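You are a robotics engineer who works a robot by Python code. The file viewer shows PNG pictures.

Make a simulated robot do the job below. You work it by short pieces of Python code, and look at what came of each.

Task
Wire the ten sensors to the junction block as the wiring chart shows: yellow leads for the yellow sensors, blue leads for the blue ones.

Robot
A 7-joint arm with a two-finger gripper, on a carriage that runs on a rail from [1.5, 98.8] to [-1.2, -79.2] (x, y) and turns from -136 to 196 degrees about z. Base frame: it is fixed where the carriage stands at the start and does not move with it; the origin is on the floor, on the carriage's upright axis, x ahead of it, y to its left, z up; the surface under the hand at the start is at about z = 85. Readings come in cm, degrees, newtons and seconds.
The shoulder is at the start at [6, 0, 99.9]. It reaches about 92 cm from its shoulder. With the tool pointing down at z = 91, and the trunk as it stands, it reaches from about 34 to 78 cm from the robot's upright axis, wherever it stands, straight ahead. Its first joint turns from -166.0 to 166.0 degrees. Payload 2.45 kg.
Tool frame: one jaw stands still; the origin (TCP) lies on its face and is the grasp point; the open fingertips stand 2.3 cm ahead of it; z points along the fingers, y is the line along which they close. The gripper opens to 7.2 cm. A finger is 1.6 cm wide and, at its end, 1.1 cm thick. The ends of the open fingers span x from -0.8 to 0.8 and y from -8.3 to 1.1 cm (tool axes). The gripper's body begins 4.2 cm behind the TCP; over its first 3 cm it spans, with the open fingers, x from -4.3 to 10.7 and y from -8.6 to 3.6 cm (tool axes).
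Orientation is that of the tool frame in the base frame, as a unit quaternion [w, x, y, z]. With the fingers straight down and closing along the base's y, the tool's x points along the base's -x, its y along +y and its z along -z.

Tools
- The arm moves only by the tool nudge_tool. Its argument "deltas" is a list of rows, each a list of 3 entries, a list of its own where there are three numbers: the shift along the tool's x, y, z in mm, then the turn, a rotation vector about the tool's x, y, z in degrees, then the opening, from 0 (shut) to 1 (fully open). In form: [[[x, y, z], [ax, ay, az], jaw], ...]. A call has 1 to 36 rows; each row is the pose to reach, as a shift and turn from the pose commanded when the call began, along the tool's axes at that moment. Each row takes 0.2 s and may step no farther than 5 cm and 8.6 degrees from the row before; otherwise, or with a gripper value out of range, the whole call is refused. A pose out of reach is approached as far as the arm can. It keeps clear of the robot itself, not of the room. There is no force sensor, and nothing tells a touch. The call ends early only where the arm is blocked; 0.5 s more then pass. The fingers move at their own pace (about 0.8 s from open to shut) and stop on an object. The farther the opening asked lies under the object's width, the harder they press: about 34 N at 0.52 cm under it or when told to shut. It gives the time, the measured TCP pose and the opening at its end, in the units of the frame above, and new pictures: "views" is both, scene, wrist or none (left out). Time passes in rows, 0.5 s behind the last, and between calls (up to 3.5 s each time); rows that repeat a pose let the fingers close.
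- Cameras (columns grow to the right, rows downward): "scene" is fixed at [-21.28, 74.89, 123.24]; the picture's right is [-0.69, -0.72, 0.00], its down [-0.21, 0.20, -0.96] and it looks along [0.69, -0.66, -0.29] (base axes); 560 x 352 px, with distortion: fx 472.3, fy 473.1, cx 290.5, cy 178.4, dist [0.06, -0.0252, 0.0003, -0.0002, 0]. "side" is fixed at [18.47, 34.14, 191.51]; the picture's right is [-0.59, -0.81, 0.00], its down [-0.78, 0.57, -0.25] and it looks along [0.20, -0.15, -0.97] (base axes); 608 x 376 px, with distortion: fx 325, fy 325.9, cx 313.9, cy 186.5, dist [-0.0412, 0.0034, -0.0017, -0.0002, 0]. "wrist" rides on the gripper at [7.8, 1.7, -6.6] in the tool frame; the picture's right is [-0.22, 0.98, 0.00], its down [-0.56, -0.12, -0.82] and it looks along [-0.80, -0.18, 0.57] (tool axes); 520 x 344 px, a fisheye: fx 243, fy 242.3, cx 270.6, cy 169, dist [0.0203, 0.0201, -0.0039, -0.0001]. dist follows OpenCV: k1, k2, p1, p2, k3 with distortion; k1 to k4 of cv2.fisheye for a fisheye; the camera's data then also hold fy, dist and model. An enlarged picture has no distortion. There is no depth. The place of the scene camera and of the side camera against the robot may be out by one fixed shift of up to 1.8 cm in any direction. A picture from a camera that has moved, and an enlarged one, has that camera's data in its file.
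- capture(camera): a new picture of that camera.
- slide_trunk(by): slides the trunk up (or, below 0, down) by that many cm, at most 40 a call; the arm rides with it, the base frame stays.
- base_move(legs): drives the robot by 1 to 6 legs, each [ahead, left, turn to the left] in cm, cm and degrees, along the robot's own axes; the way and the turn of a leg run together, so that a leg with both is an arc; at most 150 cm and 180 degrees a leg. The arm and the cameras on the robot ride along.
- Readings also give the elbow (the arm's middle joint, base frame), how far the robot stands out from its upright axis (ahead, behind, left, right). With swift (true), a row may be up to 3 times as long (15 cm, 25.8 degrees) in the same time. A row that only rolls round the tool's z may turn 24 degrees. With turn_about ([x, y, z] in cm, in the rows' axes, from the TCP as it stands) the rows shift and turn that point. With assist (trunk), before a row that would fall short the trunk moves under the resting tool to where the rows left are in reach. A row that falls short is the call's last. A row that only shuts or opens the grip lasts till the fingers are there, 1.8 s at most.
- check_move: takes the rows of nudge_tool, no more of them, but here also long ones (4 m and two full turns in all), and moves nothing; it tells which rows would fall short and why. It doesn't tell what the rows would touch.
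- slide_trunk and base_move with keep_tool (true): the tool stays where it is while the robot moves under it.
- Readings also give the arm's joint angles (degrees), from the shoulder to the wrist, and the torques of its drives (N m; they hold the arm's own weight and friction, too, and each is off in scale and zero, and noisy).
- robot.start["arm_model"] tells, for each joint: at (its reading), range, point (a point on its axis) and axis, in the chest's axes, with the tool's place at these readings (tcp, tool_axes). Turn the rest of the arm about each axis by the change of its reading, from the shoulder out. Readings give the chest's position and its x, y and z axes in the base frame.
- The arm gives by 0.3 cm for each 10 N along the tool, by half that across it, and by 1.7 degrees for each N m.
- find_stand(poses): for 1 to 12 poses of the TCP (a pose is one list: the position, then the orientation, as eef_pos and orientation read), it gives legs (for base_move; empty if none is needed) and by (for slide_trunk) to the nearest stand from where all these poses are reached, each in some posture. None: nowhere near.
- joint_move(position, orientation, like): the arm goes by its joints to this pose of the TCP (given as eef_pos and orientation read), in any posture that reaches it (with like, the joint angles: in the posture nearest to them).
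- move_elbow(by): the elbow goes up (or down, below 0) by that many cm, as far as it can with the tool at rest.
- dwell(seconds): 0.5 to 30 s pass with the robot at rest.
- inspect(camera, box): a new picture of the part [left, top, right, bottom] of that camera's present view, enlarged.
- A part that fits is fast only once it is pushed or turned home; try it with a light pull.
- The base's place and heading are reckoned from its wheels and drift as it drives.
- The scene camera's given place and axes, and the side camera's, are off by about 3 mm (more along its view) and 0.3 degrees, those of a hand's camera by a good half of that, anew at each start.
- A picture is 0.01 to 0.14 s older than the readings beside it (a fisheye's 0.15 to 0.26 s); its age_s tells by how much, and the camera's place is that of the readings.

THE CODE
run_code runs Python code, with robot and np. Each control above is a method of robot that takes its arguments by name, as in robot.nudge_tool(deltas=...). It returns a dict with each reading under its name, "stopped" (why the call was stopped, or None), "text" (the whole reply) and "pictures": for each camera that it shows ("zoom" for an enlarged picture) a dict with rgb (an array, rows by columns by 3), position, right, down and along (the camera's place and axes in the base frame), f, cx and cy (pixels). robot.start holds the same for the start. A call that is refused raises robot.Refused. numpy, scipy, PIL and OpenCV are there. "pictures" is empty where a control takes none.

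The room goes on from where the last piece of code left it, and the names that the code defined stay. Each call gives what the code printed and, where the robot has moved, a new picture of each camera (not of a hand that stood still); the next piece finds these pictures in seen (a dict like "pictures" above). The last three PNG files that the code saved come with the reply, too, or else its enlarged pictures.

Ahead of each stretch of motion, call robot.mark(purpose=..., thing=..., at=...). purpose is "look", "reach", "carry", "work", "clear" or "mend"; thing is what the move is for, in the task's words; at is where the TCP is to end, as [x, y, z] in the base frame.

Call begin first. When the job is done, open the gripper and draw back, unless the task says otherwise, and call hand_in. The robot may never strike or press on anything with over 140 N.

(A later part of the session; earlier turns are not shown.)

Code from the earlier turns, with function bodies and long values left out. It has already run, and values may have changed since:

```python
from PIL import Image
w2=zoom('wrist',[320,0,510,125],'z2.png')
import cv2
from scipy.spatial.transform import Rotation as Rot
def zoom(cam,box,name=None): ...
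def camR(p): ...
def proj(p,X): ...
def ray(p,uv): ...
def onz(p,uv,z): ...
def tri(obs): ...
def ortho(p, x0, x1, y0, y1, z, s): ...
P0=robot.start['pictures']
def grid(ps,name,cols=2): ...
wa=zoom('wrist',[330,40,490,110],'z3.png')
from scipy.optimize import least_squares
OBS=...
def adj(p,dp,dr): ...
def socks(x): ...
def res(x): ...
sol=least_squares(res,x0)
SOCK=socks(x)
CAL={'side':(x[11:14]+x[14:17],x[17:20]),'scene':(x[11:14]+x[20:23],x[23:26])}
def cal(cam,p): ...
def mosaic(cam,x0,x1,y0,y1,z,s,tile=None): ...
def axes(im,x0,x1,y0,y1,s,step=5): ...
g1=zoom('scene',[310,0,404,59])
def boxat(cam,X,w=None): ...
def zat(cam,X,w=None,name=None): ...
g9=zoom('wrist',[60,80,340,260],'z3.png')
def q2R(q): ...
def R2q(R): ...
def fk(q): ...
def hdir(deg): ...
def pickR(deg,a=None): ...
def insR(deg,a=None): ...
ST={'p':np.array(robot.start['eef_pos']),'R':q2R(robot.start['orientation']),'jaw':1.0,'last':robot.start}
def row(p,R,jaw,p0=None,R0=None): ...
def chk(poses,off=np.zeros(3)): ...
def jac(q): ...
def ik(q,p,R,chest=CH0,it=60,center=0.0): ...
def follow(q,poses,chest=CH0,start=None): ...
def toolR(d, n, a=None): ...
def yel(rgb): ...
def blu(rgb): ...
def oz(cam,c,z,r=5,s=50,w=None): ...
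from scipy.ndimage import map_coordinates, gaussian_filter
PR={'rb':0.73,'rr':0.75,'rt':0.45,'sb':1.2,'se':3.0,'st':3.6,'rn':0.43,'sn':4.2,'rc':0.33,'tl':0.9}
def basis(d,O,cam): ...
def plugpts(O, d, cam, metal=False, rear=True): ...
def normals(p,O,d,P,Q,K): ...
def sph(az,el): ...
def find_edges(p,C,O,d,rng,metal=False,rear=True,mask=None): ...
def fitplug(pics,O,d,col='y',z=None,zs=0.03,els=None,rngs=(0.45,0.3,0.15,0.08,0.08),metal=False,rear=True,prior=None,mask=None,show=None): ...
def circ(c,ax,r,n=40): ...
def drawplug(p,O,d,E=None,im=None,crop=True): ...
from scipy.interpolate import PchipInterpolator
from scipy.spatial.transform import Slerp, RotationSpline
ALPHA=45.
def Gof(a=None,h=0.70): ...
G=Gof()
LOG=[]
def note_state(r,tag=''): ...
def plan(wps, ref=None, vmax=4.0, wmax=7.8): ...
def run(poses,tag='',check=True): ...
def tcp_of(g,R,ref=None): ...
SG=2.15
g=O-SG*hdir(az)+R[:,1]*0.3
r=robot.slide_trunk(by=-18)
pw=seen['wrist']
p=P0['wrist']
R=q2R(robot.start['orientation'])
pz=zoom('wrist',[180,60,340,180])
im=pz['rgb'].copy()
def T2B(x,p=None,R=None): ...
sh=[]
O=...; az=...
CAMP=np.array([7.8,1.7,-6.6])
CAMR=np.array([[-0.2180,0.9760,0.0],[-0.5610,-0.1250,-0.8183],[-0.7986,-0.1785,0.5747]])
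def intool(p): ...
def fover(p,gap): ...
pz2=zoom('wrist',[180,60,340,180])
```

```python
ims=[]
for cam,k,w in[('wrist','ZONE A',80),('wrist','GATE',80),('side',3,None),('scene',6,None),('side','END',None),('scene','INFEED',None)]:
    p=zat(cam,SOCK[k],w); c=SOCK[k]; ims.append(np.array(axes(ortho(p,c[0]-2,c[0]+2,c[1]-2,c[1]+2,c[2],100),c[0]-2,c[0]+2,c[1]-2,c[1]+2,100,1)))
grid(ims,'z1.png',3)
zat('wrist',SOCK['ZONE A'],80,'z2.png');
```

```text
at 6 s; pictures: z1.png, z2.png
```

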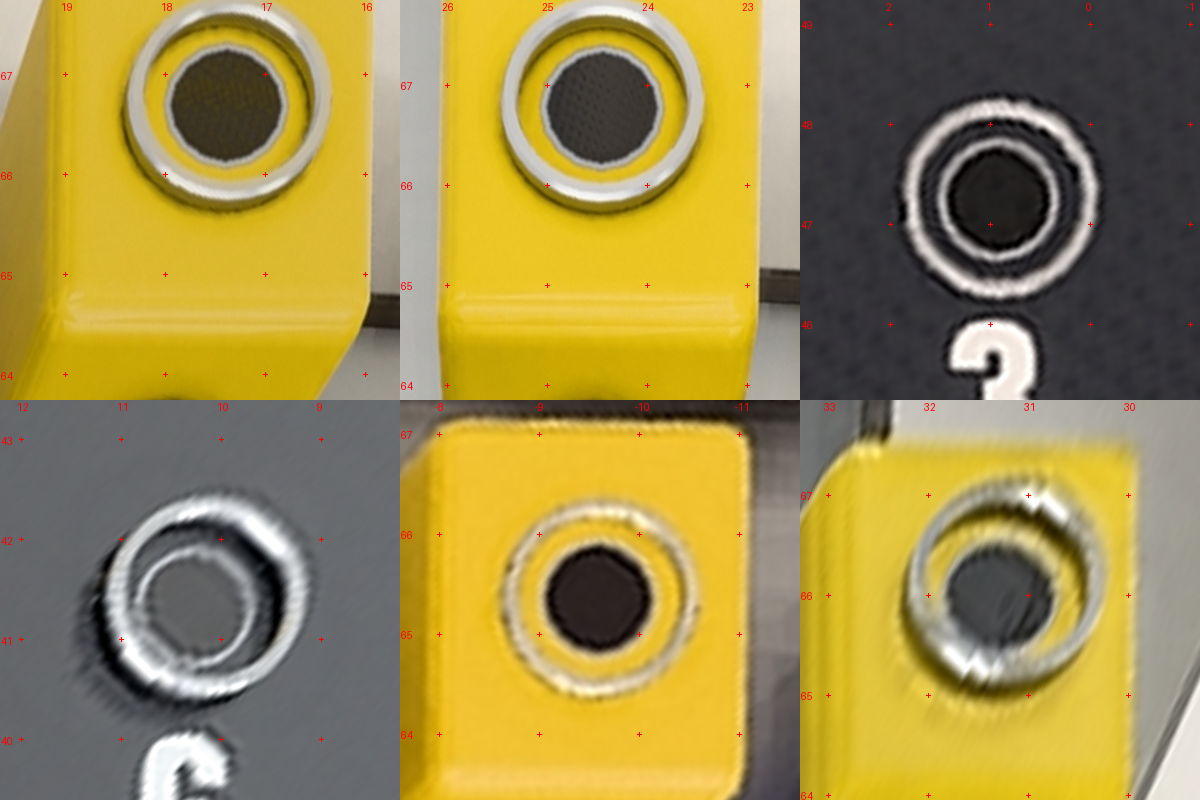

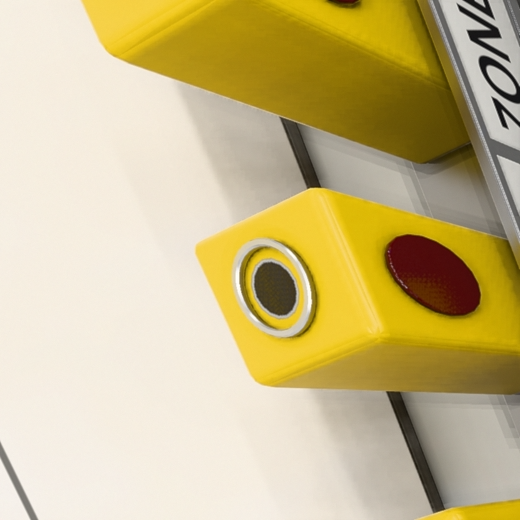

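```python
def findsock(p,c,search=1.3,show=None,block=None):
    s=60; r=1.3+search; c=np.array(c,float)
    im=ortho(p,c[0]-r,c[0]+r,c[1]-r,c[1]+r,c[2],s); f=im.astype(np.float32)
    g=gaussian_filter(f.mean(-1),0.7); b=gaussian_filter(f.min(-1),0.7)
    n=int(1.1*s); yy,xx=np.mgrid[-n:n+1,-n:n+1]; rr=np.hypot(xx,yy)/s
    t=gaussian_filter((((rr>.54)&(rr<.63))*1.0+((rr>.83)&(rr<.99))*1.0-(rr<.5)*0.3).astype(np.float32),2)
    mx=gaussian_filter(f.max(-1),0.7)
    t2=gaussian_filter((rr>.55).astype(np.float32),2)
    m=cv2.matchTemplate(b,t,cv2.TM_CCOEFF_NORMED)+0.7*cv2.matchTemplate(mx,t2,cv2.TM_CCOEFF_NORMED)
    j,i=np.unravel_index(m.argmax(),m.shape); cu,cv_,rad=i+n+0.,j+n+0.,0.55*s
    an=np.linspace(0,2*np.pi,72,endpoint=False); U=np.stack([np.cos(an),np.sin(an)],1)
    for rg in(0.16,0.1,0.06):
        ts=rad+np.arange(-rg*s,rg*s,0.2); pts=np.array([cu,cv_])+U[:,None]*ts[None,:,None]
        v=map_coordinates(g,[pts[...,1],pts[...,0]],order=3,mode='nearest'); gr=np.gradient(v,axis=1); k=gr.argmax(1); ar=np.arange(72)
        E=pts[ar,k]; st=gr[ar,k]; ok=(k>1)&(k<len(ts)-2)&(st>0.3*np.percentile(st,75))
        if ok.sum()<12: return None
        so=least_squares(lambda x:np.r_[np.hypot(*(E[ok]-x[:2]).T)-x[2],(x[2]-.55*s)*0.15],[cu,cv_,rad],loss='cauchy',f_scale=0.7); cu,cv_,rad=so.x
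    X=np.array([c[0]+r-cv_/s,c[1]+r-cu/s,c[2]]); q=float((np.abs(so.fun[:-1])<1.3).sum()/72)
    if show is not None:
        im=np.ascontiguousarray(im); cv2.circle(im,(int(cu*16),int(cv_*16)),int(rad*16),(255,0,0),1,cv2.LINE_AA,4); show.append(cv2.resize(im,(240,240),interpolation=cv2.INTER_AREA))
    return X,rad/s,q,float(m.max())
# data for the joint fit: views of the wrist camera (pose priors) and rays
VIEWS=[]; RAYS=[]
def camray(p,X):
    v=camR(p)@(np.array(X)-p['position']); return v/np.linalg.norm(v)
def rmean(Rs,w): return Rot.from_matrix(np.array(Rs)).mean(w).as_matrix()
U_,S_,V_=np.linalg.svd(CAMR); CAMR=U_@V_
def add_view(pc,Rc,pm,Rm,pw):
    Rw=camR(pw).T@CAMR; pwt=np.array(pw['position'])-Rw@CAMP
    VIEWS.append(dict(pc=pc.copy(),Rc=Rc.copy(),p=0.4*pc+0.3*pm+0.3*pwt,R=rmean([Rc,Rm,Rw],[.4,.3,.3]),pm=pm,pw=pwt,Rm=Rm,Rw=Rw)); return len(VIEWS)-1
v0=add_view(np.array([46.74,-5.3,119.52]),np.diag([-1.,1,-1]),np.array(robot.start['eef_pos']),q2R(robot.start['orientation']),P0['wrist'])
v1=add_view(ST['p'],ST['R'],ST['pm'],ST['Rm'],seen['wrist'])
for k,cn,p,uv in OBS:
    if cn=='wrist':
        o=findsock(p,SOCK[k],0.4)
        if o and o[2]>0.6: RAYS.append((k,v0,camray(p,o[0]),0.0012))
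        else: print('skip',k,o)
sh=[]
for cam in('side','scene'):
    for k in SOCK:
        p=zat(cam,SOCK[k]); o=findsock(p,SOCK[k],0.3,sh)
        if o and o[2]>0.5: RAYS.append((k,cam,camray(p,o[0]),0.00025))
        print(cam,k,None if o is None else (o[0]-SOCK[k],round(o[1],3),round(o[2],2),round(o[3],2)))
for k in['GATE','ZONE A','ZONE B']:
    p=zat('wrist',SOCK[k],80); o=findsock(p,SOCK[k],1.5,sh); print(k,o); RAYS.append((k,v1,camray(p,o[0]),0.001))
grid(sh,'z1.png',8)
```

```text
skip 5 (array([47.07, -8.37, 88.93]), np.float64(0.465559768965297), 0.5972222222222222, 1.1277087926864624)
side 1 (array([-0.01,  0.04,  0.  ]), np.float64(0.519), 1.0, 1.09)
side 2 (array([0.01, 0.04, 0.  ]), np.float64(0.52), 1.0, 1.11)
side 3 (array([0.01, 0.02, 0.  ]), np.float64(0.518), 1.0, 1.1)
side 4 (array([0.01, 0.03, 0.  ]), np.float64(0.515), 1.0, 1.1)
side 5 (array([0.01, 0.02, 0.  ]), np.float64(0.516), 0.99, 1.1)
side 6 (array([-0.01,  0.03,  0.  ]), np.float64(0.519), 1.0, 1.1)
side 7 (array([0.  , 0.04, 0.  ]), np.float64(0.519), 1.0, 1.12)
side 8 (array([0.01, 0.02, 0.  ]), np.float64(0.519), 1.0, 1.11)
side 9 (array([0.03, 0.03, 0.  ]), np.float64(0.519), 1.0, 1.12)
side 10 (array([0.02, 0.02, 0.  ]), np.float64(0.518), 1.0, 1.11)
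side INFEED (array([ 0.04, -0.01,  0.  ]), np.float64(0.526), 1.0, 1.56)
side GATE (array([ 0.04, -0.  ,  0.  ]), np.float64(0.522), 1.0, 1.58)
side ZONE A (array([ 0.01, -0.01,  0.  ]), np.float64(0.526), 1.0, 1.6)
side ZONE B (array([0.01, 0.02, 0.  ]), np.float64(0.526), 0.99, 1.59)
side PICK (array([ 0.01, -0.  ,  0.  ]), np.float64(0.526), 1.0, 1.6)
side COUNT (array([0.  , 0.02, 0.  ]), np.float64(0.526), 1.0, 1.6)
side END (array([0.02, 0.02, 0.  ]), np.float64(0.524), 1.0, 1.59)
side HATCH (array([-0.01,  0.02,  0.  ]), np.float64(0.519), 1.0, 1.45)
side DOCK L (array([-0.01,  0.03,  0.  ]), np.float64(0.515), 1.0, 1.44)
side DOCK R (array([-0.01,  0.02,  0.  ]), np.float64(0.517), 1.0, 1.44)
scene 1 (array([-0.08,  0.08,  0.  ]), np.float64(0.519), 0.61, 0.65)
scene 2 (array([-0.09,  0.11,  0.  ]), np.float64(0.518), 0.81, 0.63)
scene 3 (array([-0.09,  0.11,  0.  ]), np.float64(0.519), 0.67, 0.61)
scene 4 (array([-0.08,  0.11,  0.  ]), np.float64(0.521), 0.56, 0.62)
scene 5 (array([ 0.12, -0.14,  0.  ]), np.float64(0.628), 0.18, 0.62)
scene 6 (array([-0.07,  0.06,  0.  ]), np.float64(0.517), 0.74, 0.7)
scene 7 (array([-0.06,  0.05,  0.  ]), np.float64(0.52), 0.68, 0.69)
scene 8 (array([-0.06,  0.06,  0.  ]), np.float64(0.52), 0.64, 0.69)
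scene 9 (array([-0.06,  0.07,  0.  ]), np.float64(0.519), 0.82, 0.65)
scene 10 (array([-0.07,  0.1 ,  0.  ]), np.float64(0.519), 0.75, 0.62)
scene INFEED (array([0.03, 0.01, 0.  ]), np.float64(0.528), 0.85, 1.0)
scene GATE (array([0.28, 0.48, 0.  ]), np.float64(0.485), 0.36, 0.14)
scene ZONE A (array([0.09, 0.13, 0.  ]), np.float64(0.475), 0.4, 0.36)
scene ZONE B (array([-0.  ,  0.03,  0.  ]), np.float64(0.528), 0.81, 0.68)
scene PICK (array([-0.  ,  0.03,  0.  ]), np.float64(0.525), 0.74, 0.63)
scene COUNT (array([-0.02,  0.04,  0.  ]), np.float64(0.522), 0.58, 0.62)
scene END (array([ 0.21, -0.31,  0.  ]), np.float64(0.616), 0.19, 0.62)
scene HATCH (array([ 0.27, -0.21,  0.  ]), np.float64(0.647), 0.17, 0.67)
scene DOCK L (array([-0.51,  0.21,  0.  ]), np.float64(0.538), 0.42, 0.14)
scene DOCK R (array([0.08, 0.37, 0.  ]), np.float64(0.522), 0.32, 0.1)
GATE (array([66.78, 24.46, 91.46]), np.float64(0.5437347507370875), 1.0, 1.3332639932632446)
ZONE A (array([66.7 , 17.4 , 91.46]), np.float64(0.5444607563268513), 1.0, 1.3568402528762817)
ZONE B (array([66.62, 10.31, 91.46]), np.float64(0.5410378650509651), 1.0, 1.2743637561798096)
at 6 s; pictures: z1.png
```

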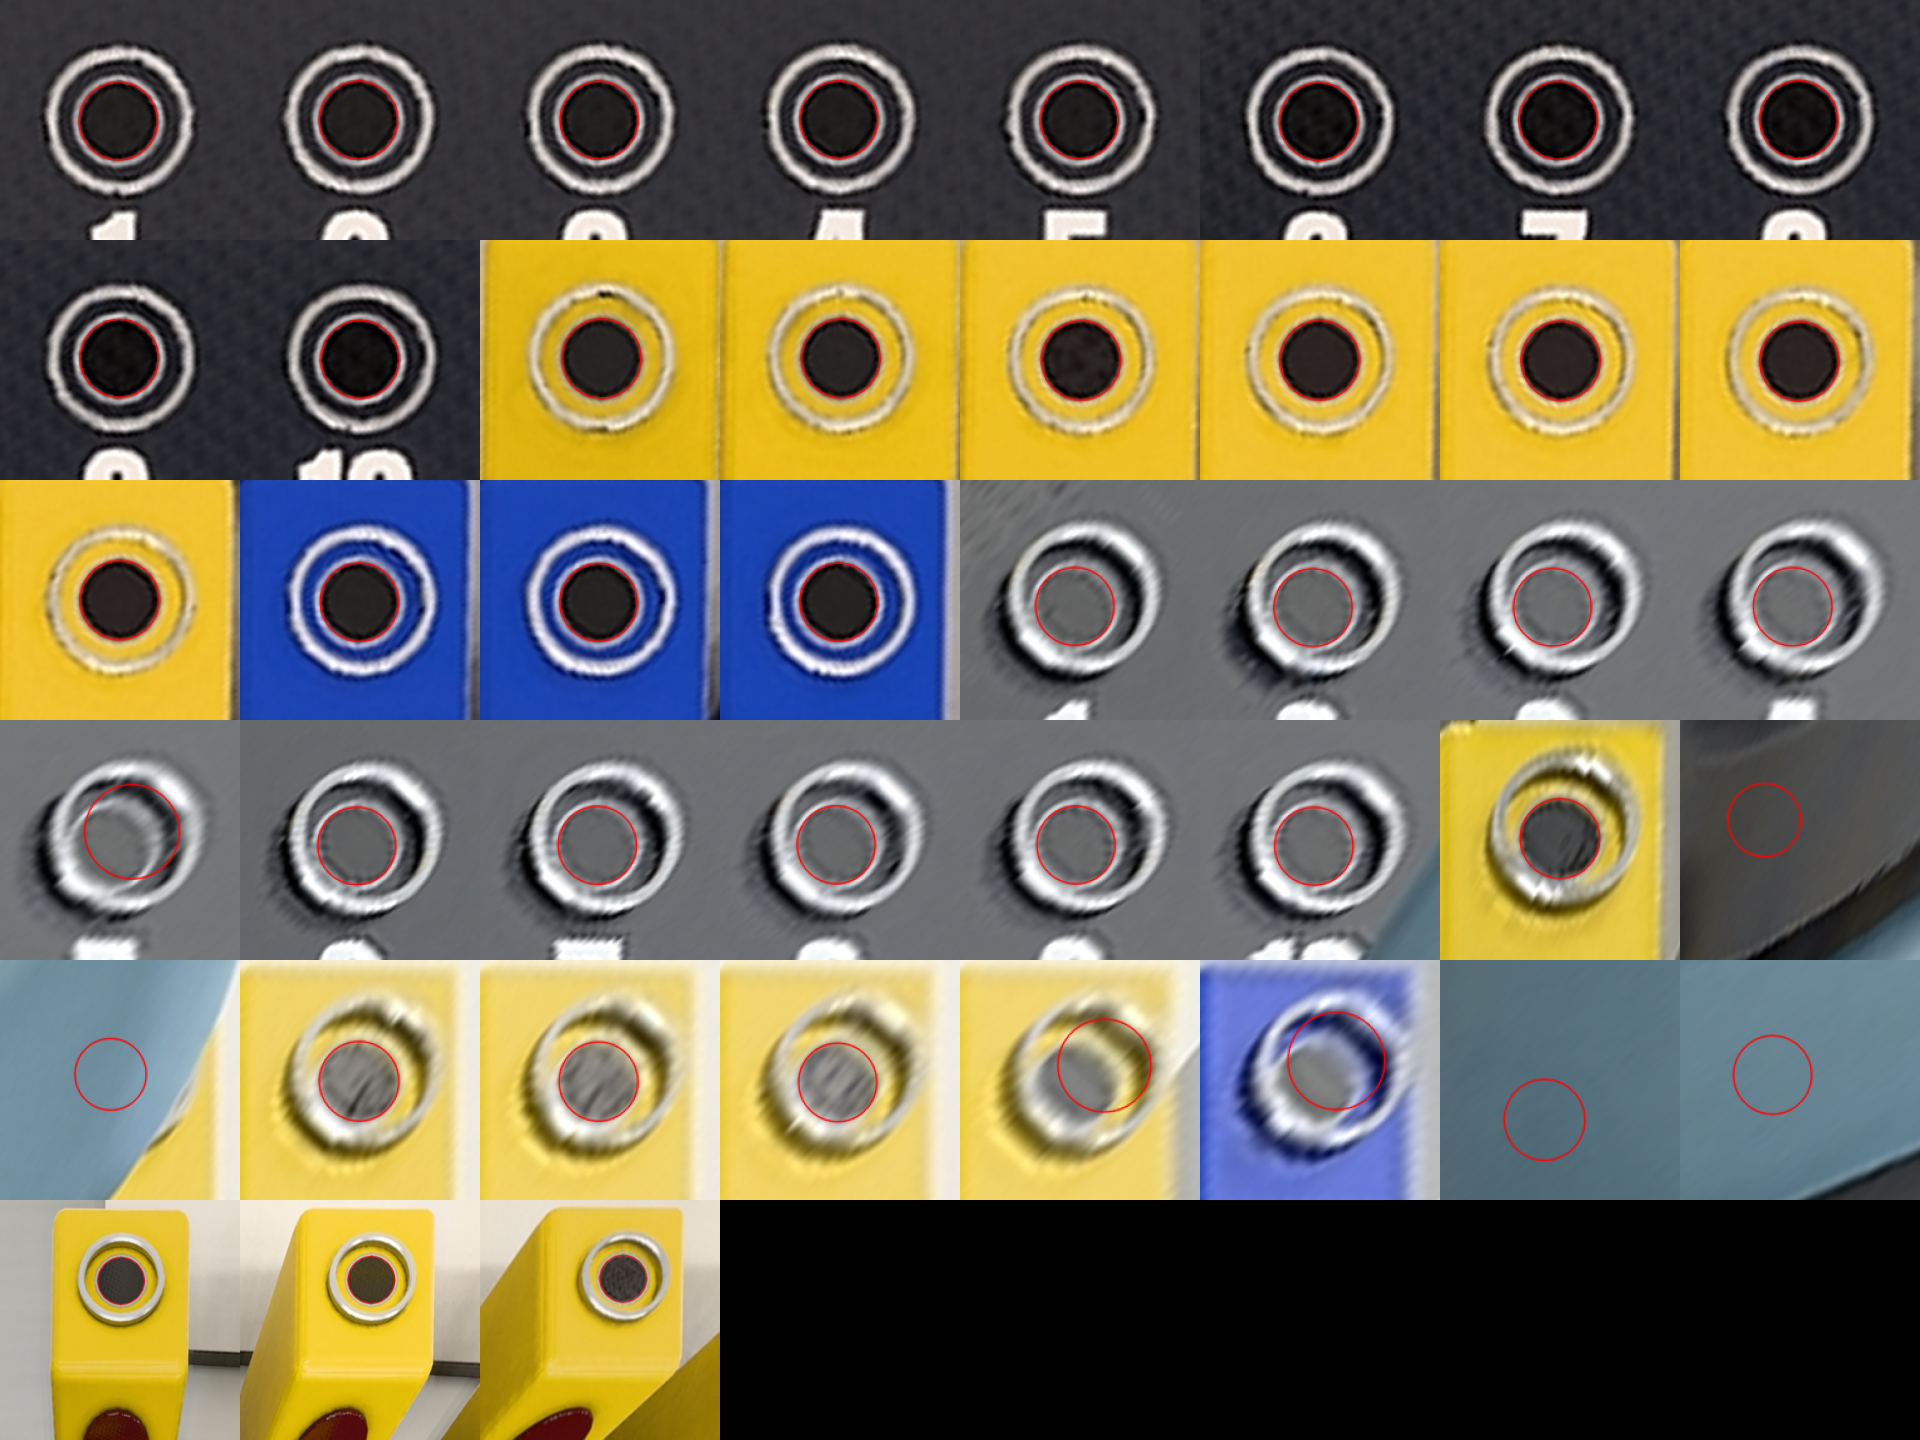

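```python
PLM={'L1a':([56.35,13.87,85.75],-104),'L1b':([53.11,14.67,85.75],-103.5),'L2b':([48.6,23.1,85.75],-98),'L3a':([45.9,26.9,85.75],-106)}
sh=[]; LM={}
for nm,(O,az) in list(PLM.items())[:3]:
    O=np.array(O); c=O-1.8*hdir(az); LM[nm]=c
    for cam,w in(('side',None),('wrist',90)):
        p=zat(cam,c,w); o,d,qq=fitplug([p],O,hdir(az),els=0.5,z=(85.75 if cam=='side' else None),show=sh)
        RAYS.append((nm,'side' if cam=='side' else v1,camray(p,o-1.8*d),0.0003 if cam=='side' else 0.002)); print(nm,cam,o,d,qq)
    p=wa if nm[:2]=='L1' else w2
    o,d,qq=fitplug([p],O,hdir(az),els=0.5,z=85.75,show=sh); RAYS.append((nm,v0,camray(p,o-1.8*d),0.002)); print(nm,'v0',o,d,qq)
BA={'x':np.r_[sol.x[:32].copy(),85.2]}
BA['x'][26:32]=0
def campose(v,dv,he):
    R=Rot.from_rotvec(np.radians(dv[3:])).as_matrix()@v['R']; p=v['p']+dv[:3]
    Rc=CAMR@Rot.from_rotvec(np.radians(he[3:])).as_matrix().T
    return p+R@(CAMP+he[:3]),Rc@R.T,p,R
def bundle(verbose=True):
    global SOCK,CAL,HE,ZT,HEP,HER
    nv=len(VIEWS); lk=list(LM); x0=np.r_[BA['x'],np.array([LM[k][:2] for k in lk]).ravel(),np.concatenate([v.get('dv',np.zeros(6)) for v in VIEWS])]; o=33+2*len(lk)
    def f(x):
        S=socks(x); 
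        for i,k in enumerate(lk): S[k]=np.r_[x[33+2*i:35+2*i],x[32]+0.75]
        sh=x[11:14]; C={}
        for cn,a in(('side',14),('scene',20)):
            q=adj(P0[cn],sh+x[a:a+3],x[a+3:a+6]); C[cn]=(q['position'],camR(q))
        for i,v in enumerate(VIEWS): C[i]=campose(v,x[o+6*i:o+6*i+6],x[26:32])[:2]
        Xs=np.array([S[k] for k,_,_,_ in RAYS]); Cp=np.array([C[c][0] for _,c,_,_ in RAYS]); CR=np.array([C[c][1] for _,c,_,_ in RAYS])
        v=np.einsum('nij,nj->ni',CR,Xs-Cp); v/=np.linalg.norm(v,axis=1)[:,None]
        r=((v-np.array([a[2] for a in RAYS]))/np.array([a[3] for a in RAYS])[:,None]).ravel()
        return np.r_[r,sh/1.0,x[14:17]/.25,x[17:20]/.25,x[20:23]/.25,x[23:26]/.25,x[26:29]/.18,x[29:32]/.2,(x[o:].reshape(-1,6)/[.05,.05,.05,.08,.08,.08]).ravel()]
    s=least_squares(f,x0,x_scale='jac'); x=s.x; BA['x']=x[:33].copy()
    for i,v in enumerate(VIEWS): v['dv']=x[o+6*i:o+6*i+6].copy()
    SOCK=socks(x); CAL={'side':(x[11:14]+x[14:17],x[17:20]),'scene':(x[11:14]+x[20:23],x[23:26])}; HE=x[26:32].copy(); ZT=x[32]
    HEP=CAMP+HE[:3]; HER=CAMR@Rot.from_rotvec(np.radians(HE[3:])).as_matrix().T
    if verbose:
        sd=np.sqrt(np.diag(np.linalg.inv(s.jac.T@s.jac))); n=3*len(RAYS)
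        print('grid',x[:11].round(3).tolist(),'\n sd',sd[:11].round(3).tolist(),'\n cams',x[11:26],'\n HE',HE,sd[26:32],'table',ZT.round(3),sd[32].round(3),'rms',s.fun[:n].std().round(2),np.abs(s.fun[:n]).max().round(2))
        print(' dv',np.array([v['dv'] for v in VIEWS[-4:]]).round(2).tolist())
    return s
s=bundle()
```

```text
L1a side [56.35 13.87 85.75] [-0.24 -0.97 -0.  ] (49, 0.07)
L1a wrist [56.9  13.53 85.73] [-0.24 -0.97 -0.  ] (49, 0.14)
L1a v0 [56.28 13.87 85.75] [-0.21 -0.98  0.  ] (49, 0.03)
L1b side [53.08 14.69 85.75] [-0.23 -0.97 -0.  ] (49, 0.07)
L1b wrist [53.38 14.69 86.27] [-0.24 -0.97 -0.  ] (49, 0.12)
L1b v0 [52.98 14.69 85.75] [-0.23 -0.97  0.  ] (49, 0.03)
L2b side [48.68 23.06 85.75] [-0.13 -0.99 -0.  ] (34, 0.01)
L2b wrist [48.95 23.09 86.3 ] [-0.14 -0.99  0.  ] (49, 0.11)
L2b v0 [48.55 23.04 85.75] [-0.11 -0.99 -0.  ] (49, 0.1)
grid [44.392, 1.298, 89.109, -0.016, 4.593, 5.981, 65.537, 0.982, 91.701, -0.016, 6.783] 
 sd [0.104, 0.1, 0.179, 0.002, 0.016, 0.024, 0.159, 0.109, 0.175, 0.002, 0.024] 
 cams [ 0.76  0.03 -0.94 -0.09  0.13  0.15  0.1   0.02 -0.03  0.14 -0.13 -0.21  0.16  0.13  0.12] 
 HE [-0.17  0.2  -0.02 -0.07 -0.15  0.07] [0.11 0.11 0.16 0.1  0.12 0.13] table 85.412 0.188 rms 0.15 0.47
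 dv [[0.01, 0.01, 0.02, 0.02, -0.02, -0.05], [-0.01, -0.01, -0.01, 0.0, 0.01, 0.03]]
at 6 s; pictures: 193_zoom.png, 194_zoom.png, 196_zoom.png
```

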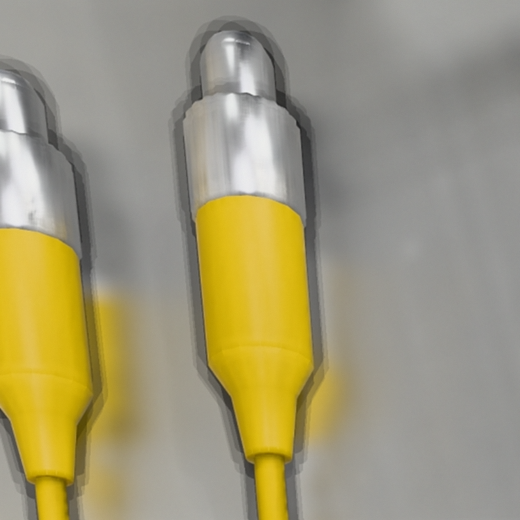

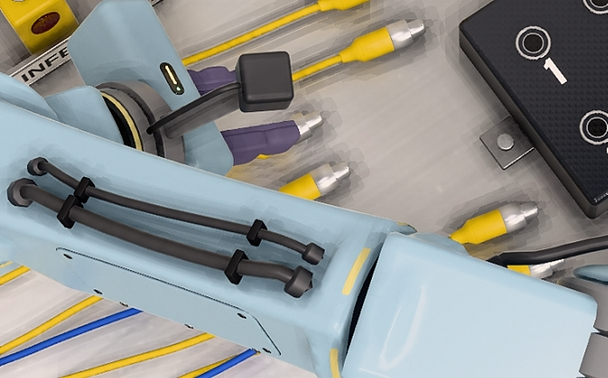

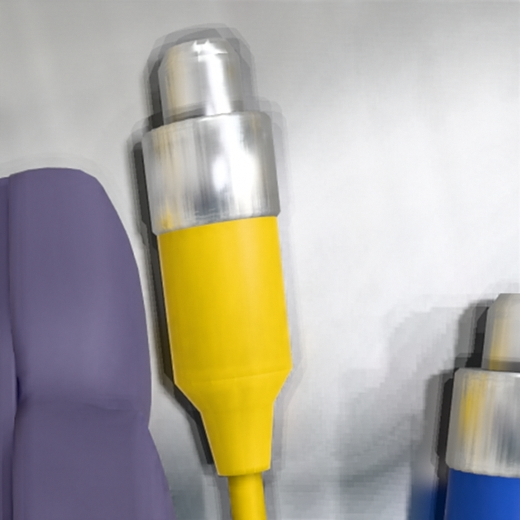

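```python
CUR={'v':v1}
def wfix(p,vi=None):
    v=VIEWS[CUR['v'] if vi is None else vi]; pos,Rc,_,_=campose(v,v.get('dv',np.zeros(6)),HE); q=dict(p); q.pop('_g',None); q['position']=pos; q['right'],q['down'],q['along']=Rc; return q
def toolpose(vi=None):
    v=VIEWS[CUR['v'] if vi is None else vi]; return campose(v,v.get('dv',np.zeros(6)),HE)[2:]
def intool(p):
    q=dict(p); q.pop('_g',None); q['position']=HEP; q['right'],q['down'],q['along']=HER; return q
def newview():
    pw=robot.capture(camera='wrist')['pictures']['wrist']; CUR['v']=add_view(ST['p'],ST['R'],ST['pm'],ST['Rm'],pw); CUR['pw']=pw; return CUR['v']
CUR['pw']=seen['wrist']
def wz(X,w=87,name=None):
    u,v=proj(wfix(CUR['pw']),X)[0]; H,W=344,520; a=np.clip(u-w/2,0,W-w); b=np.clip(v-w/2,0,H-w)
    return wfix(zoom('wrist',[a,b,a+w,b+w],name))
ZP=ZT+0.77
p=wz([48.9,25,ZP],100); o,d,qq=fitplug([p],[48.9,23.1,ZP],hdir(-98),z=ZP,els=0.3); print(o,d,qq)
def along(p,o,d,s=120):
    e1,e2,_=basis(d,o,p['position']); ss=np.arange(-1.5,5,1/s); tt=np.arange(-1.2,1.2,1/s); S_,T_=np.meshgrid(ss,tt)
    uv=proj(p,o-S_.reshape(-1,1)*d+T_.reshape(-1,1)*e2).astype(np.float32)
    im=cv2.remap(p['rgb'],uv[:,0].reshape(S_.shape),uv[:,1].reshape(S_.shape),cv2.INTER_CUBIC); im=np.ascontiguousarray(im)
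    for s0 in np.arange(-1,5,.5): cv2.line(im,(int((s0+1.5)*s),0),(int((s0+1.5)*s),12 if s0%1 else 25),(255,0,0),1)
    for t in(-.8,-.75,-.7,-.45,0,.45,.7,.75,.8):
        for x0 in(40,250,400): cv2.line(im,(x0,int(round((t+1.2)*s))),(x0+12,int(round((t+1.2)*s))),(255,0,0),1)
    return im
a=along(p,o,d)
p2=wz([52.3,24.5,ZP],100); o2,d2,qq=fitplug([p2],[52.3,22.7,ZP],hdir(-97.5),z=ZP,els=0.3,rear=False,mask=lambda P,K,E:(P[:,0]>52.7)); print(o2,d2,qq)
b=along(p2,o2,d2)
Image.fromarray(cv2.resize(np.vstack([a,b]),None,fx=1.5,fy=1.5,interpolation=cv2.INTER_CUBIC)).save('z1.png')
Image.fromarray(fover(pz2,3.0)).save('z2.png')
pt,Rt=toolpose(); print(Rt.T@(o2-SG*d2-pt),G,pt-ST['p'])
```

```text
[48.73 23.36 86.16] [-0.14 -0.99  0.  ] (49, 0.15)
[52.05 22.89 86.18] [-0.14 -0.99  0.  ] (13, 0.0)
[-3.83 -1.07  4.95] [-0.31 -0.73  1.81] [0.01 0.02 0.01]
at 6 s; pictures: z1.png, z2.png
```

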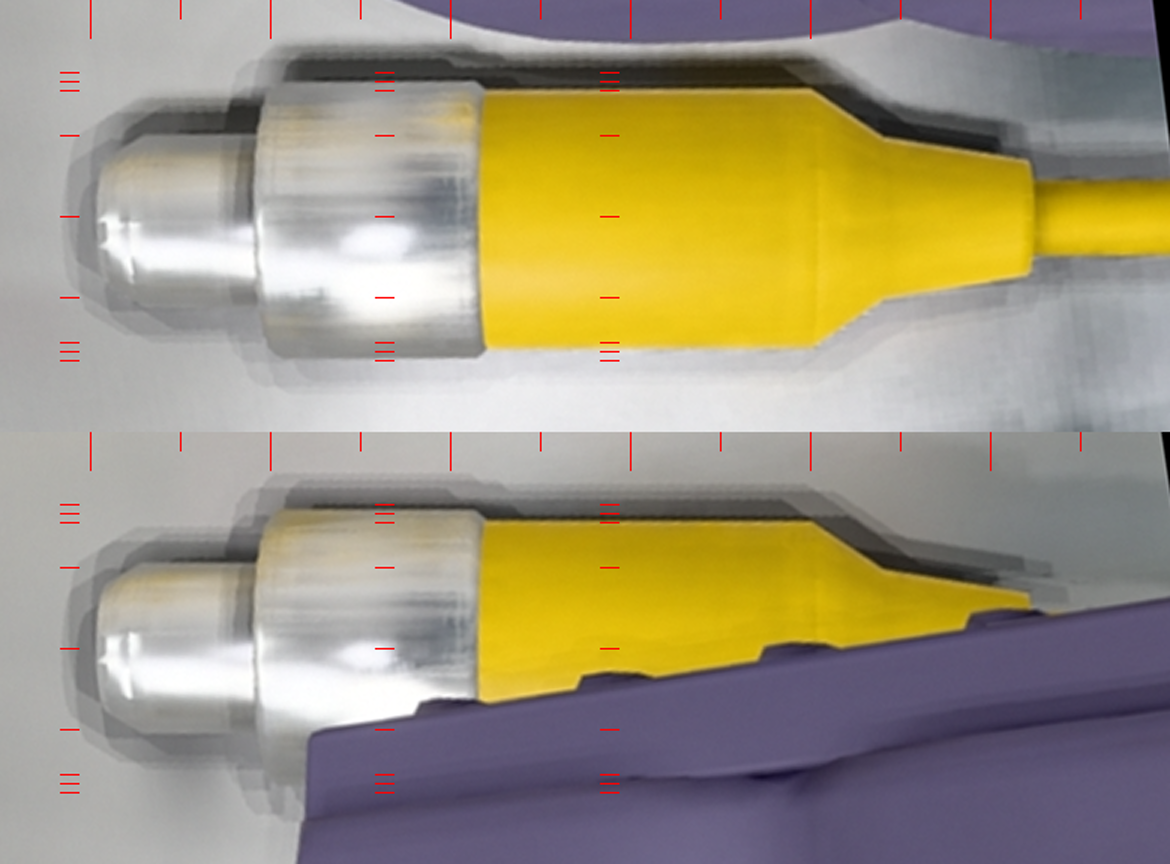

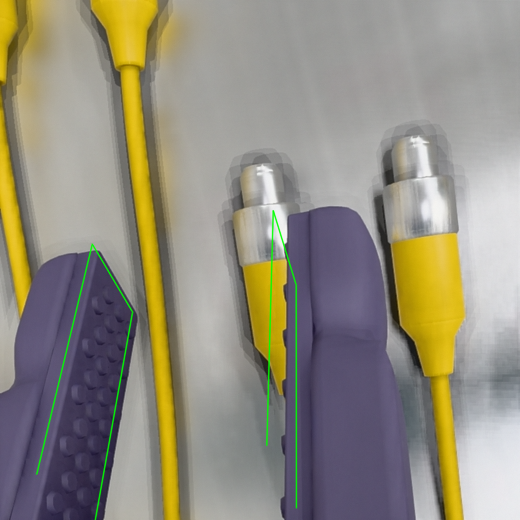

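```python
PR.update(rb=0.715,rr=0.76,rt=0.47,sb=1.18,se=3.03,st=3.4,rn=0.45,sn=4.2,rc=0.32,tl=0.93)
def plan(wps,ref=None,vmax=4.0,wmax=7.8,tail=False):
    # wps: (point of ref in base frame, R, gap in cm or None (set at the leg's start), speed in cm per row or None)
    ref=G if ref is None else ref
    P=[ST['p']+ST['R']@ref]+[np.array(w[0],float) for w in wps]; Rs=[ST['R']]+[w[1] for w in wps]
    J=[ST['jaw']]; V=[]
    for w in wps:
        J.append(J[-1] if len(w)<3 or w[2] is None else w[2]/7.2); V.append(w[3] if len(w)>3 and w[3] else vmax)
    T=[0]
    for i in range(len(wps)):
        an=np.degrees(Rot.from_matrix(Rs[i].T@Rs[i+1]).magnitude())
        T.append(T[-1]+max(np.linalg.norm(P[i+1]-P[i])/V[i],an/wmax,0.3))
    T=np.array(T); sp=PchipInterpolator(T,np.array(P)); sl=Slerp(T,Rot.from_matrix(np.array(Rs)))
    tt=np.linspace(0,T[-1],1500); pp=sp(tt); rr=sl(tt); tc=pp-rr.apply(ref)
    seg=np.clip(np.searchsorted(T,tt[1:])-1,0,len(V)-1)
    c=np.maximum.reduce([np.linalg.norm(np.diff(tc,axis=0),axis=1)/4.6,np.linalg.norm(np.diff(pp,axis=0),axis=1)/np.array(V)[seg],np.degrees((rr[:-1].inv()*rr[1:]).magnitude())/wmax,np.full(len(seg),1e-6)])
    C=np.r_[0,np.cumsum(c)]
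    if C[-1]>1.5:
        end=[0.5,0.15,0.02] if tail else [0.5]
        n=max(0,int(np.ceil(C[-1]-0.5-sum(end)))); w=np.r_[0.5,np.ones(n),end]
    else: w=np.ones(int(np.ceil(C[-1]))) if not tail else np.r_[np.ones(int(np.ceil(C[-1]))),0.1]
    u=np.cumsum(w)/w.sum()*C[-1]; ts=np.clip(np.interp(u,C,tt),0,T[-1])
    return [(sp(t)-sl(t).as_matrix()@ref,sl(t).as_matrix(),float(np.clip(J[int(np.clip(np.searchsorted(T,t-1e-9),1,len(J)-1))],0,1))) for t in ts]
az=np.degrees(np.arctan2(d2[1],d2[0])); R=pickR(az); g=o2-SG*d2+R[:,1]*0.3; g[2]=ZT+0.80
run(plan([(g+[0,0,1.2],R,None,2.0),(g,R,None,0.7)],tail=True),'down L2a')
newview(); pt,Rt=toolpose()
a=zat('scene',g,40); im=a['rgb'].copy()
for y in(0.17,1.1):
    cv2.polylines(im,[(proj(a,T2B([[-.8,y,0],[-.8,y,2.3],[.8,y,2.3],[.8,y,0]],pt,Rt))*16).astype(np.int32)],False,(0,255,0),1,cv2.LINE_AA,4)
im=drawplug(a,o,d,im=im,crop=False)
grid([a,im,wz(g,110),zat('side',g,60)],'z1.png')
```

```text
[down L2a] t=7.6 stop=None tcp=[51.48 26.12 87.75] dpos=[-0.01 -0.09  0.05] drot=[-0.2   0.03 -0.14] gap=2.36 q=[-47.  43. -14.  71. -66. 123. -88.] chestz=81.99
at 8 s; pictures: scene, wrist, side, z1.png
```

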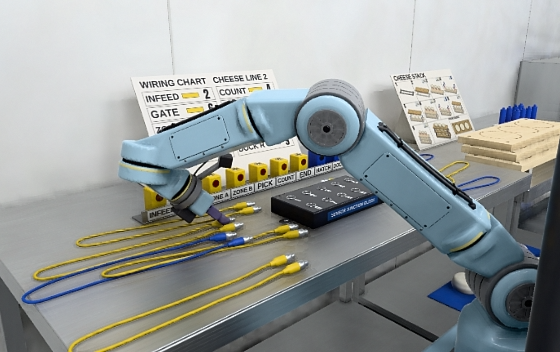

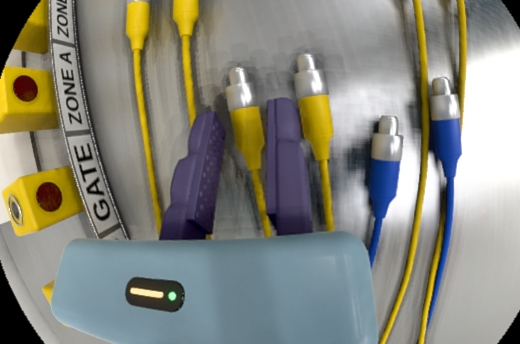

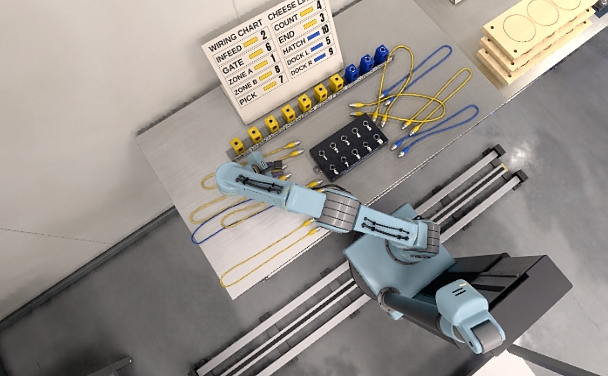

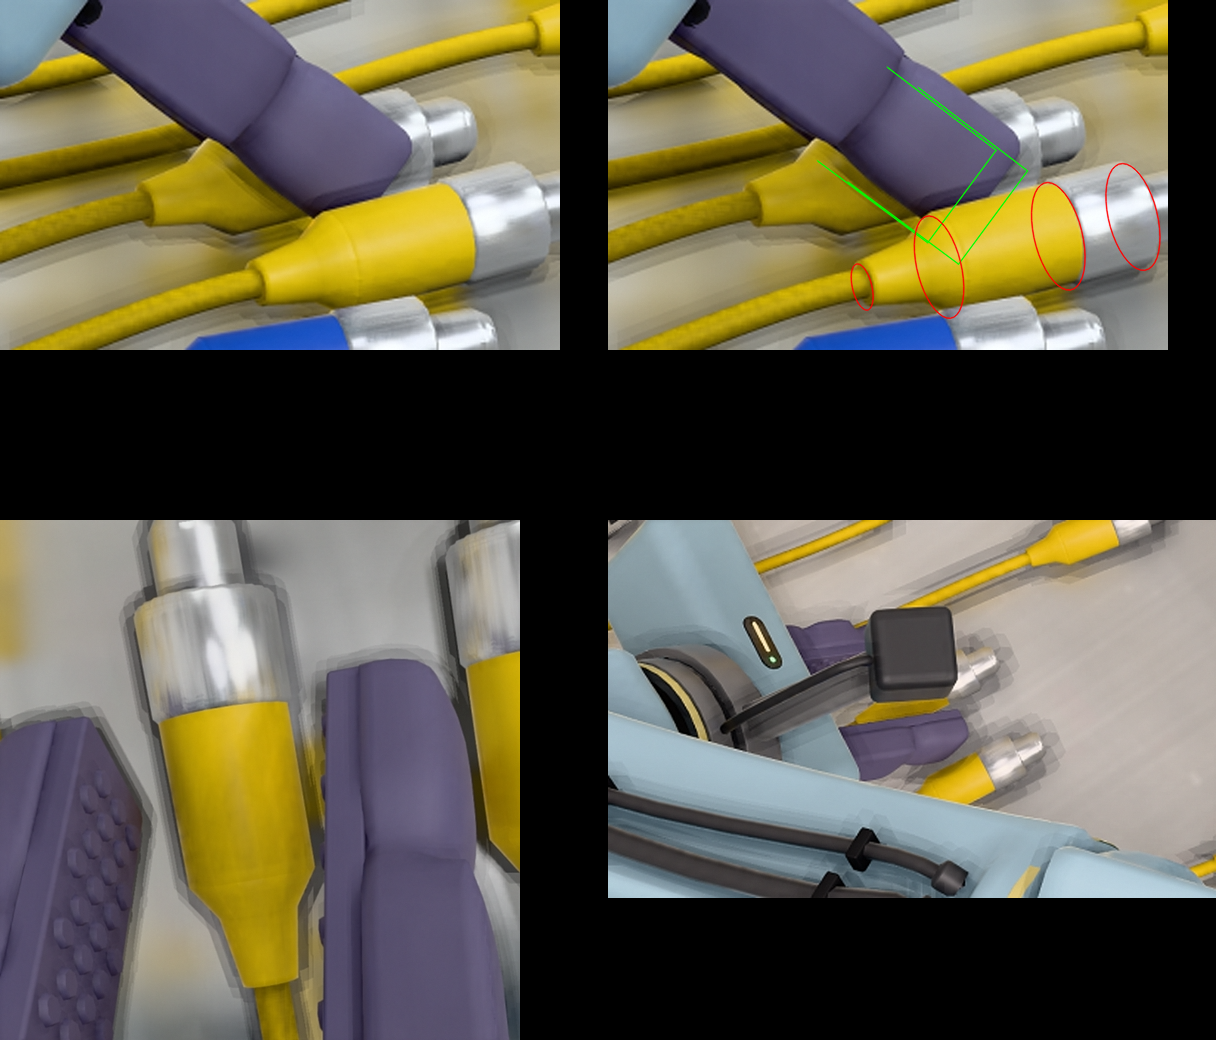

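```python
def crop(p,c,h=40,k=5):
    im=cv2.warpAffine(p['rgb'],np.array([[k,0,k*(h-c[0])],[0,k,k*(h-c[1])]],float),(2*h*k,2*h*k),flags=cv2.INTER_CUBIC); im=np.ascontiguousarray(im)
    for t in range(-h+10,h,10):
        cv2.putText(im,str(int(c[0]+t)),(k*(h+t)-12,12),0,.35,(255,0,0)); cv2.putText(im,str(int(c[1]+t)),(0,k*(h+t)+4),0,.35,(255,0,0))
        for u in range(-h+10,h,10): cv2.circle(im,(k*(h+t),k*(h+u)),1,(255,0,0),-1)
    return im
pf=zoom('wrist',[180,70,300,190]); sf=a
grid([crop(g9,(210,210)),crop(pf,(150,190)),crop(pf,(170,250)),crop(pf,(380,120)),crop(g1,(210,300)),crop(g1,(360,290))],'z1.png',3)
Image.fromarray(pf['rgb']).save('z2.png')
```

```text
at 8 s; pictures: z1.png, z2.png
```

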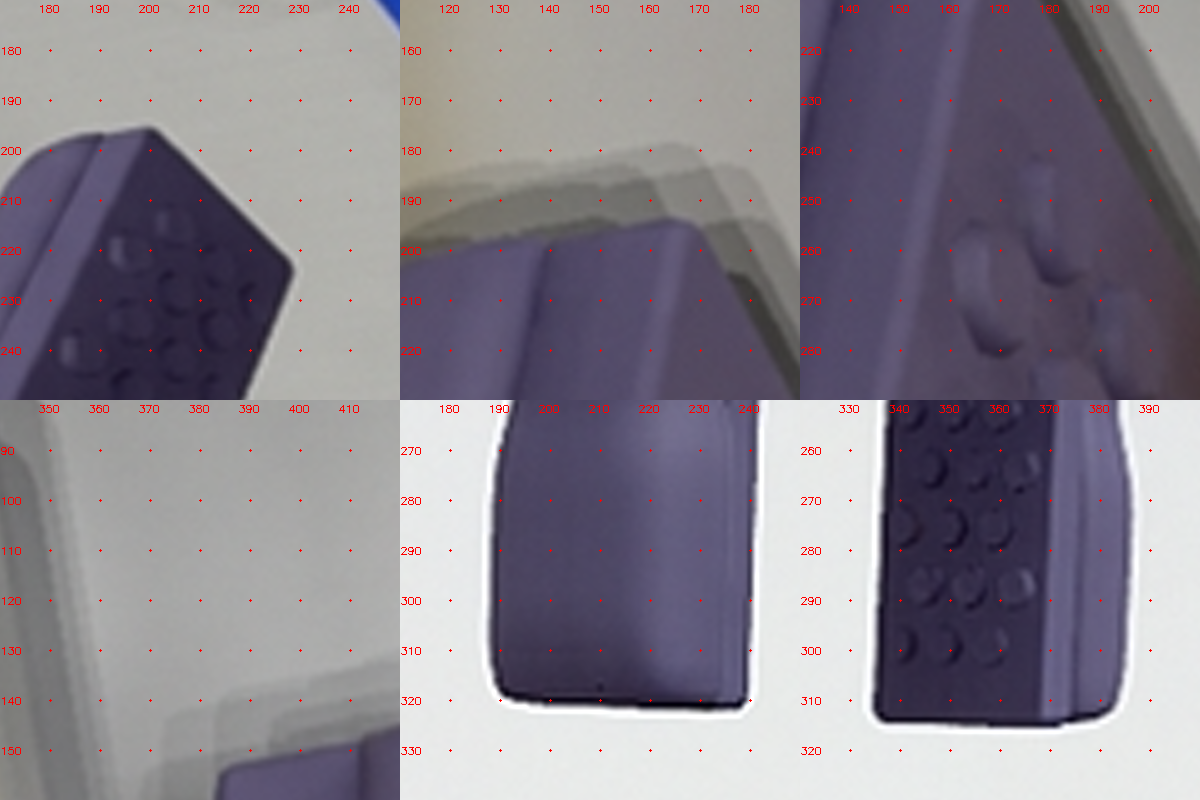

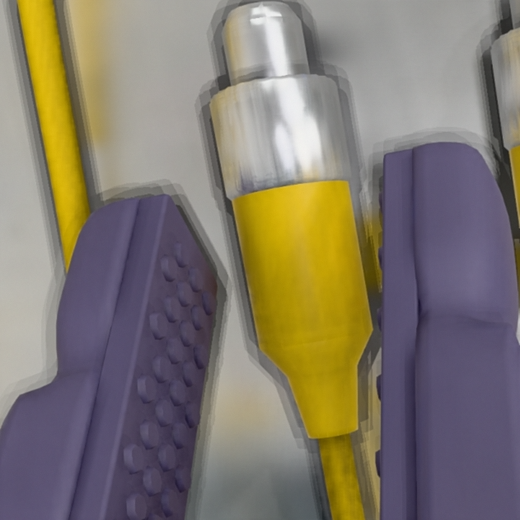

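```python
def pxray(p,uv):
    v=np.array([(uv[0]-p['cx'])/p['f'],(uv[1]-p['cy'])/p['f'],1]); return v/np.linalg.norm(v)
v2=CUR['v']
# tool-frame landmarks: (xsign, gap or None for the fixed jaw, camera, view, ray, sigma)
FING=[(1,7.2,'w',0,pxray(g9,(200.7,195)),.002),(-1,7.2,'w',0,pxray(g9,(229.3,224)),.002),
      (1,2.38,'w',0,pxray(pf,(168,193)),.002),(-1,2.38,'w',0,pxray(pf,(217,278)),.003),(1,None,'w',0,pxray(pf,(383.5,153.5)),.001),
      (1,None,'scene',v0,pxray(g1,(240,322)),.0004),(-1,7.2,'scene',v0,pxray(g1,(334.5,314.5)),.0004),(1,7.2,'scene',v0,pxray(g1,(368.5,315)),.0004),
      (1,None,'scene',v2,pxray(sf,(415,138)),.0008)]
LM['L2a']=o2-1.8*d2
for nm,(O,az_) in {'L2a':(o2,-98),'L2b':(o,-98)}.items():
    p=wz(np.array(O)-1.8*hdir(az_),110); oo,dd,qq=fitplug([p],O,hdir(az_),els=0.3); RAYS.append((nm,v2,camray(p,oo-1.8*dd),0.0015)); print(nm,oo,dd,qq)
RAYS.append(('L2a',v1,camray(p2,o2-1.8*d2),0.002))
oo,dd,qq=fitplug([sf],o,d,els=0.3,z=ZP,rear=True); RAYS.append(('L2b','scene',camray(sf,oo-1.8*dd),0.0005)); print(oo,dd,qq)
p=wz(SOCK['GATE'],80); f_=findsock(p,SOCK['GATE'],1.0); print(f_); RAYS.append(('GATE',v2,camray(p,f_[0]),0.001))
BA['x']=np.r_[BA['x'][:33],0.17]
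def bundle(verbose=True):
    global SOCK,CAL,HE,ZT,HEP,HER
    NX=34; lk=list(LM); x0=np.r_[BA['x'],np.array([LM[k][:2] for k in lk]).ravel(),np.concatenate([v.get('dv',np.zeros(6)) for v in VIEWS])]; o=NX+2*len(lk)
    obs=np.array([a[2] for a in RAYS]); sg=np.array([a[3] for a in RAYS])[:,None]
    def f(x):
        S=socks(x); 
        for i,k in enumerate(lk): S[k]=np.r_[x[NX+2*i:NX+2+2*i],x[32]+0.75]
        sh=x[11:14]; C={}
        for cn,a in(('side',14),('scene',20)):
            q=adj(P0[cn],sh+x[a:a+3],x[a+3:a+6]); C[cn]=(q['position'],camR(q))
        for i,v in enumerate(VIEWS): C[i]=campose(v,x[o+6*i:o+6*i+6],x[26:32])
        Xs=np.array([S[k] for k,_,_,_ in RAYS]); Cp=np.array([C[c][0] for _,c,_,_ in RAYS]); CR=np.array([C[c][1] for _,c,_,_ in RAYS])
        v=np.einsum('nij,nj->ni',CR,Xs-Cp); v/=np.linalg.norm(v,axis=1)[:,None]
        r=((v-obs)/sg).ravel(); rf=[]
        for sx,gap,cn,vi,ry,s_ in FING:
            X=C[vi][2]+C[vi][3]@np.array([0.8*sx,x[33] if gap is None else -gap-x[33],2.3]); c=C[vi if cn=='w' else cn]
            u=c[1]@(X-c[0]); rf+=list((u/np.linalg.norm(u)-ry)/s_)
        return np.r_[r,rf,sh/1.0,x[14:17]/.25,x[17:20]/.25,x[20:23]/.25,x[23:26]/.25,x[26:29]/.2,x[29:32]/.2,(x[o:].reshape(-1,6)/[.05,.05,.05,.08,.08,.08]).ravel()]
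    s=least_squares(f,x0,x_scale='jac'); x=s.x; BA['x']=x[:NX].copy()
    for i,v in enumerate(VIEWS): v['dv']=x[o+6*i:o+6*i+6].copy()
    for i,k in enumerate(lk): LM[k]=np.r_[x[NX+2*i:NX+2+2*i],x[32]+0.75]
    SOCK=socks(x); CAL={'side':(x[11:14]+x[14:17],x[17:20]),'scene':(x[11:14]+x[20:23],x[23:26])}; HE=x[26:32].copy(); ZT=x[32]
    HEP=CAMP+HE[:3]; HER=CAMR@Rot.from_rotvec(np.radians(HE[3:])).as_matrix().T
    if verbose:
        sd=np.sqrt(np.diag(np.linalg.inv(s.jac.T@s.jac))); n=3*len(RAYS)
        print('grid',x[:11].round(3).tolist(),'\n sd',sd[:11].round(3).tolist(),'\n cams',x[11:26],'\n HE',HE,sd[26:32],'table',ZT.round(3),sd[32].round(3),'e',x[33].round(3),'rms',s.fun[:n].std().round(2),np.abs(s.fun[:n]).max().round(2),'fing',np.linalg.norm(s.fun[n:n+3*len(FING)].reshape(-1,3),axis=1).round(1))
        print(' dv',np.array([v['dv'] for v in VIEWS[-4:]]).round(2).tolist())
    return s
s=bundle()
```

```text
L2a [52.17 22.91 86.1 ] [-0.13 -0.99 -0.  ] (49, 0.15)
L2b [48.77 23.38 86.03] [-0.14 -0.99 -0.  ] (46, 0.14)
[48.87 23.3  86.17] [-0.13 -0.99 -0.  ] (48, 0.13)
(array([65.91, 24.78, 91.7 ]), np.float64(0.5235894191478986), 1.0, 0.9770385026931763)
grid [44.592, 1.148, 88.743, -0.016, 4.6, 5.988, 65.77, 0.825, 91.329, -0.016, 6.794] 
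 sd [0.047, 0.048, 0.055, 0.002, 0.009, 0.016, 0.063, 0.048, 0.054, 0.002, 0.012] 
 cams [ 0.9  -0.02 -1.21 -0.11  0.13  0.14  0.07 -0.01 -0.02  0.16 -0.13 -0.22  0.17  0.17  0.11] 
 HE [-0.3   0.02  0.32 -0.04 -0.21  0.02] [0.03 0.02 0.04 0.08 0.09 0.09] table 85.101 0.068 e 0.094 rms 0.21 1.38 fing [0.3 1.3 1.1 2.9 1.3 0.3 0.6 0.9 5. ]
 dv [[0.02, 0.01, 0.03, 0.04, -0.03, -0.08], [0.02, 0.01, -0.02, -0.01, 0.02, 0.06], [-0.04, -0.02, -0.01, 0.0, -0.03, -0.0]]
at 8 s; pictures: 207_zoom.png, 208_zoom.png, 209_zoom.png
```

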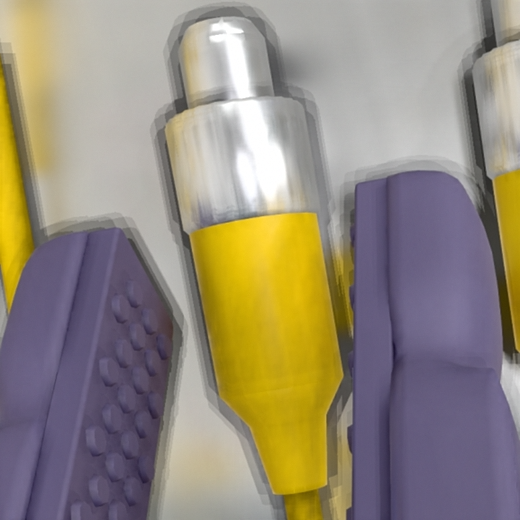

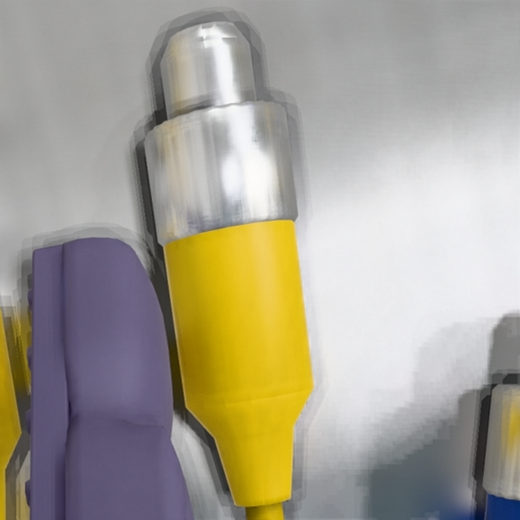

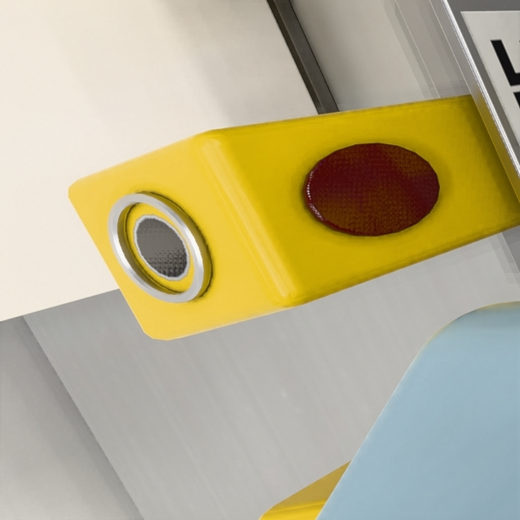

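```python
ZP=ZT+0.76
p=wz(LM['L2a'],110); o2,d2,qq=fitplug([p],o2-[0,0,.3],d2,els=0.3); print(o2,d2,qq)
p=wz(LM['L2b'],110); o,d,qq=fitplug([p],o-[0,0,.3],d,els=0.3); print(o,d,qq)
pt,Rt=toolpose(); a=zat('scene',g,40); im=a['rgb'].copy()
for y in(0.1,1.1):
    cv2.polylines(im,[(proj(a,T2B([[-.8,y,0],[-.8,y,2.3],[.8,y,2.3],[.8,y,0]],pt,Rt))*16).astype(np.int32)],False,(0,255,0),1,cv2.LINE_AA,4)
im=drawplug(a,o,d,im=im,crop=False); im=drawplug(a,o2,d2,im=im,crop=False)
Image.fromarray(cv2.resize(im,None,fx=2,fy=2,interpolation=cv2.INTER_CUBIC)).save('z1.png')
Image.fromarray(fover(pf,2.48)).save('z2.png')
print(Rt.T@(o2-SG*d2-pt),G, 'corner z',T2B([-.8,0,2.3],pt,Rt))
```

```text
[51.81 22.97 87.35] [-0.13 -0.99  0.  ] (40, 0.26)
[48.88 23.2  85.69] [-0.14 -0.99 -0.  ] (46, 0.13)
[ 0.38 -0.75  0.89] [-0.31 -0.73  1.81] corner z [51.33 25.06 85.52]
at 8 s; pictures: z1.png, z2.png
```

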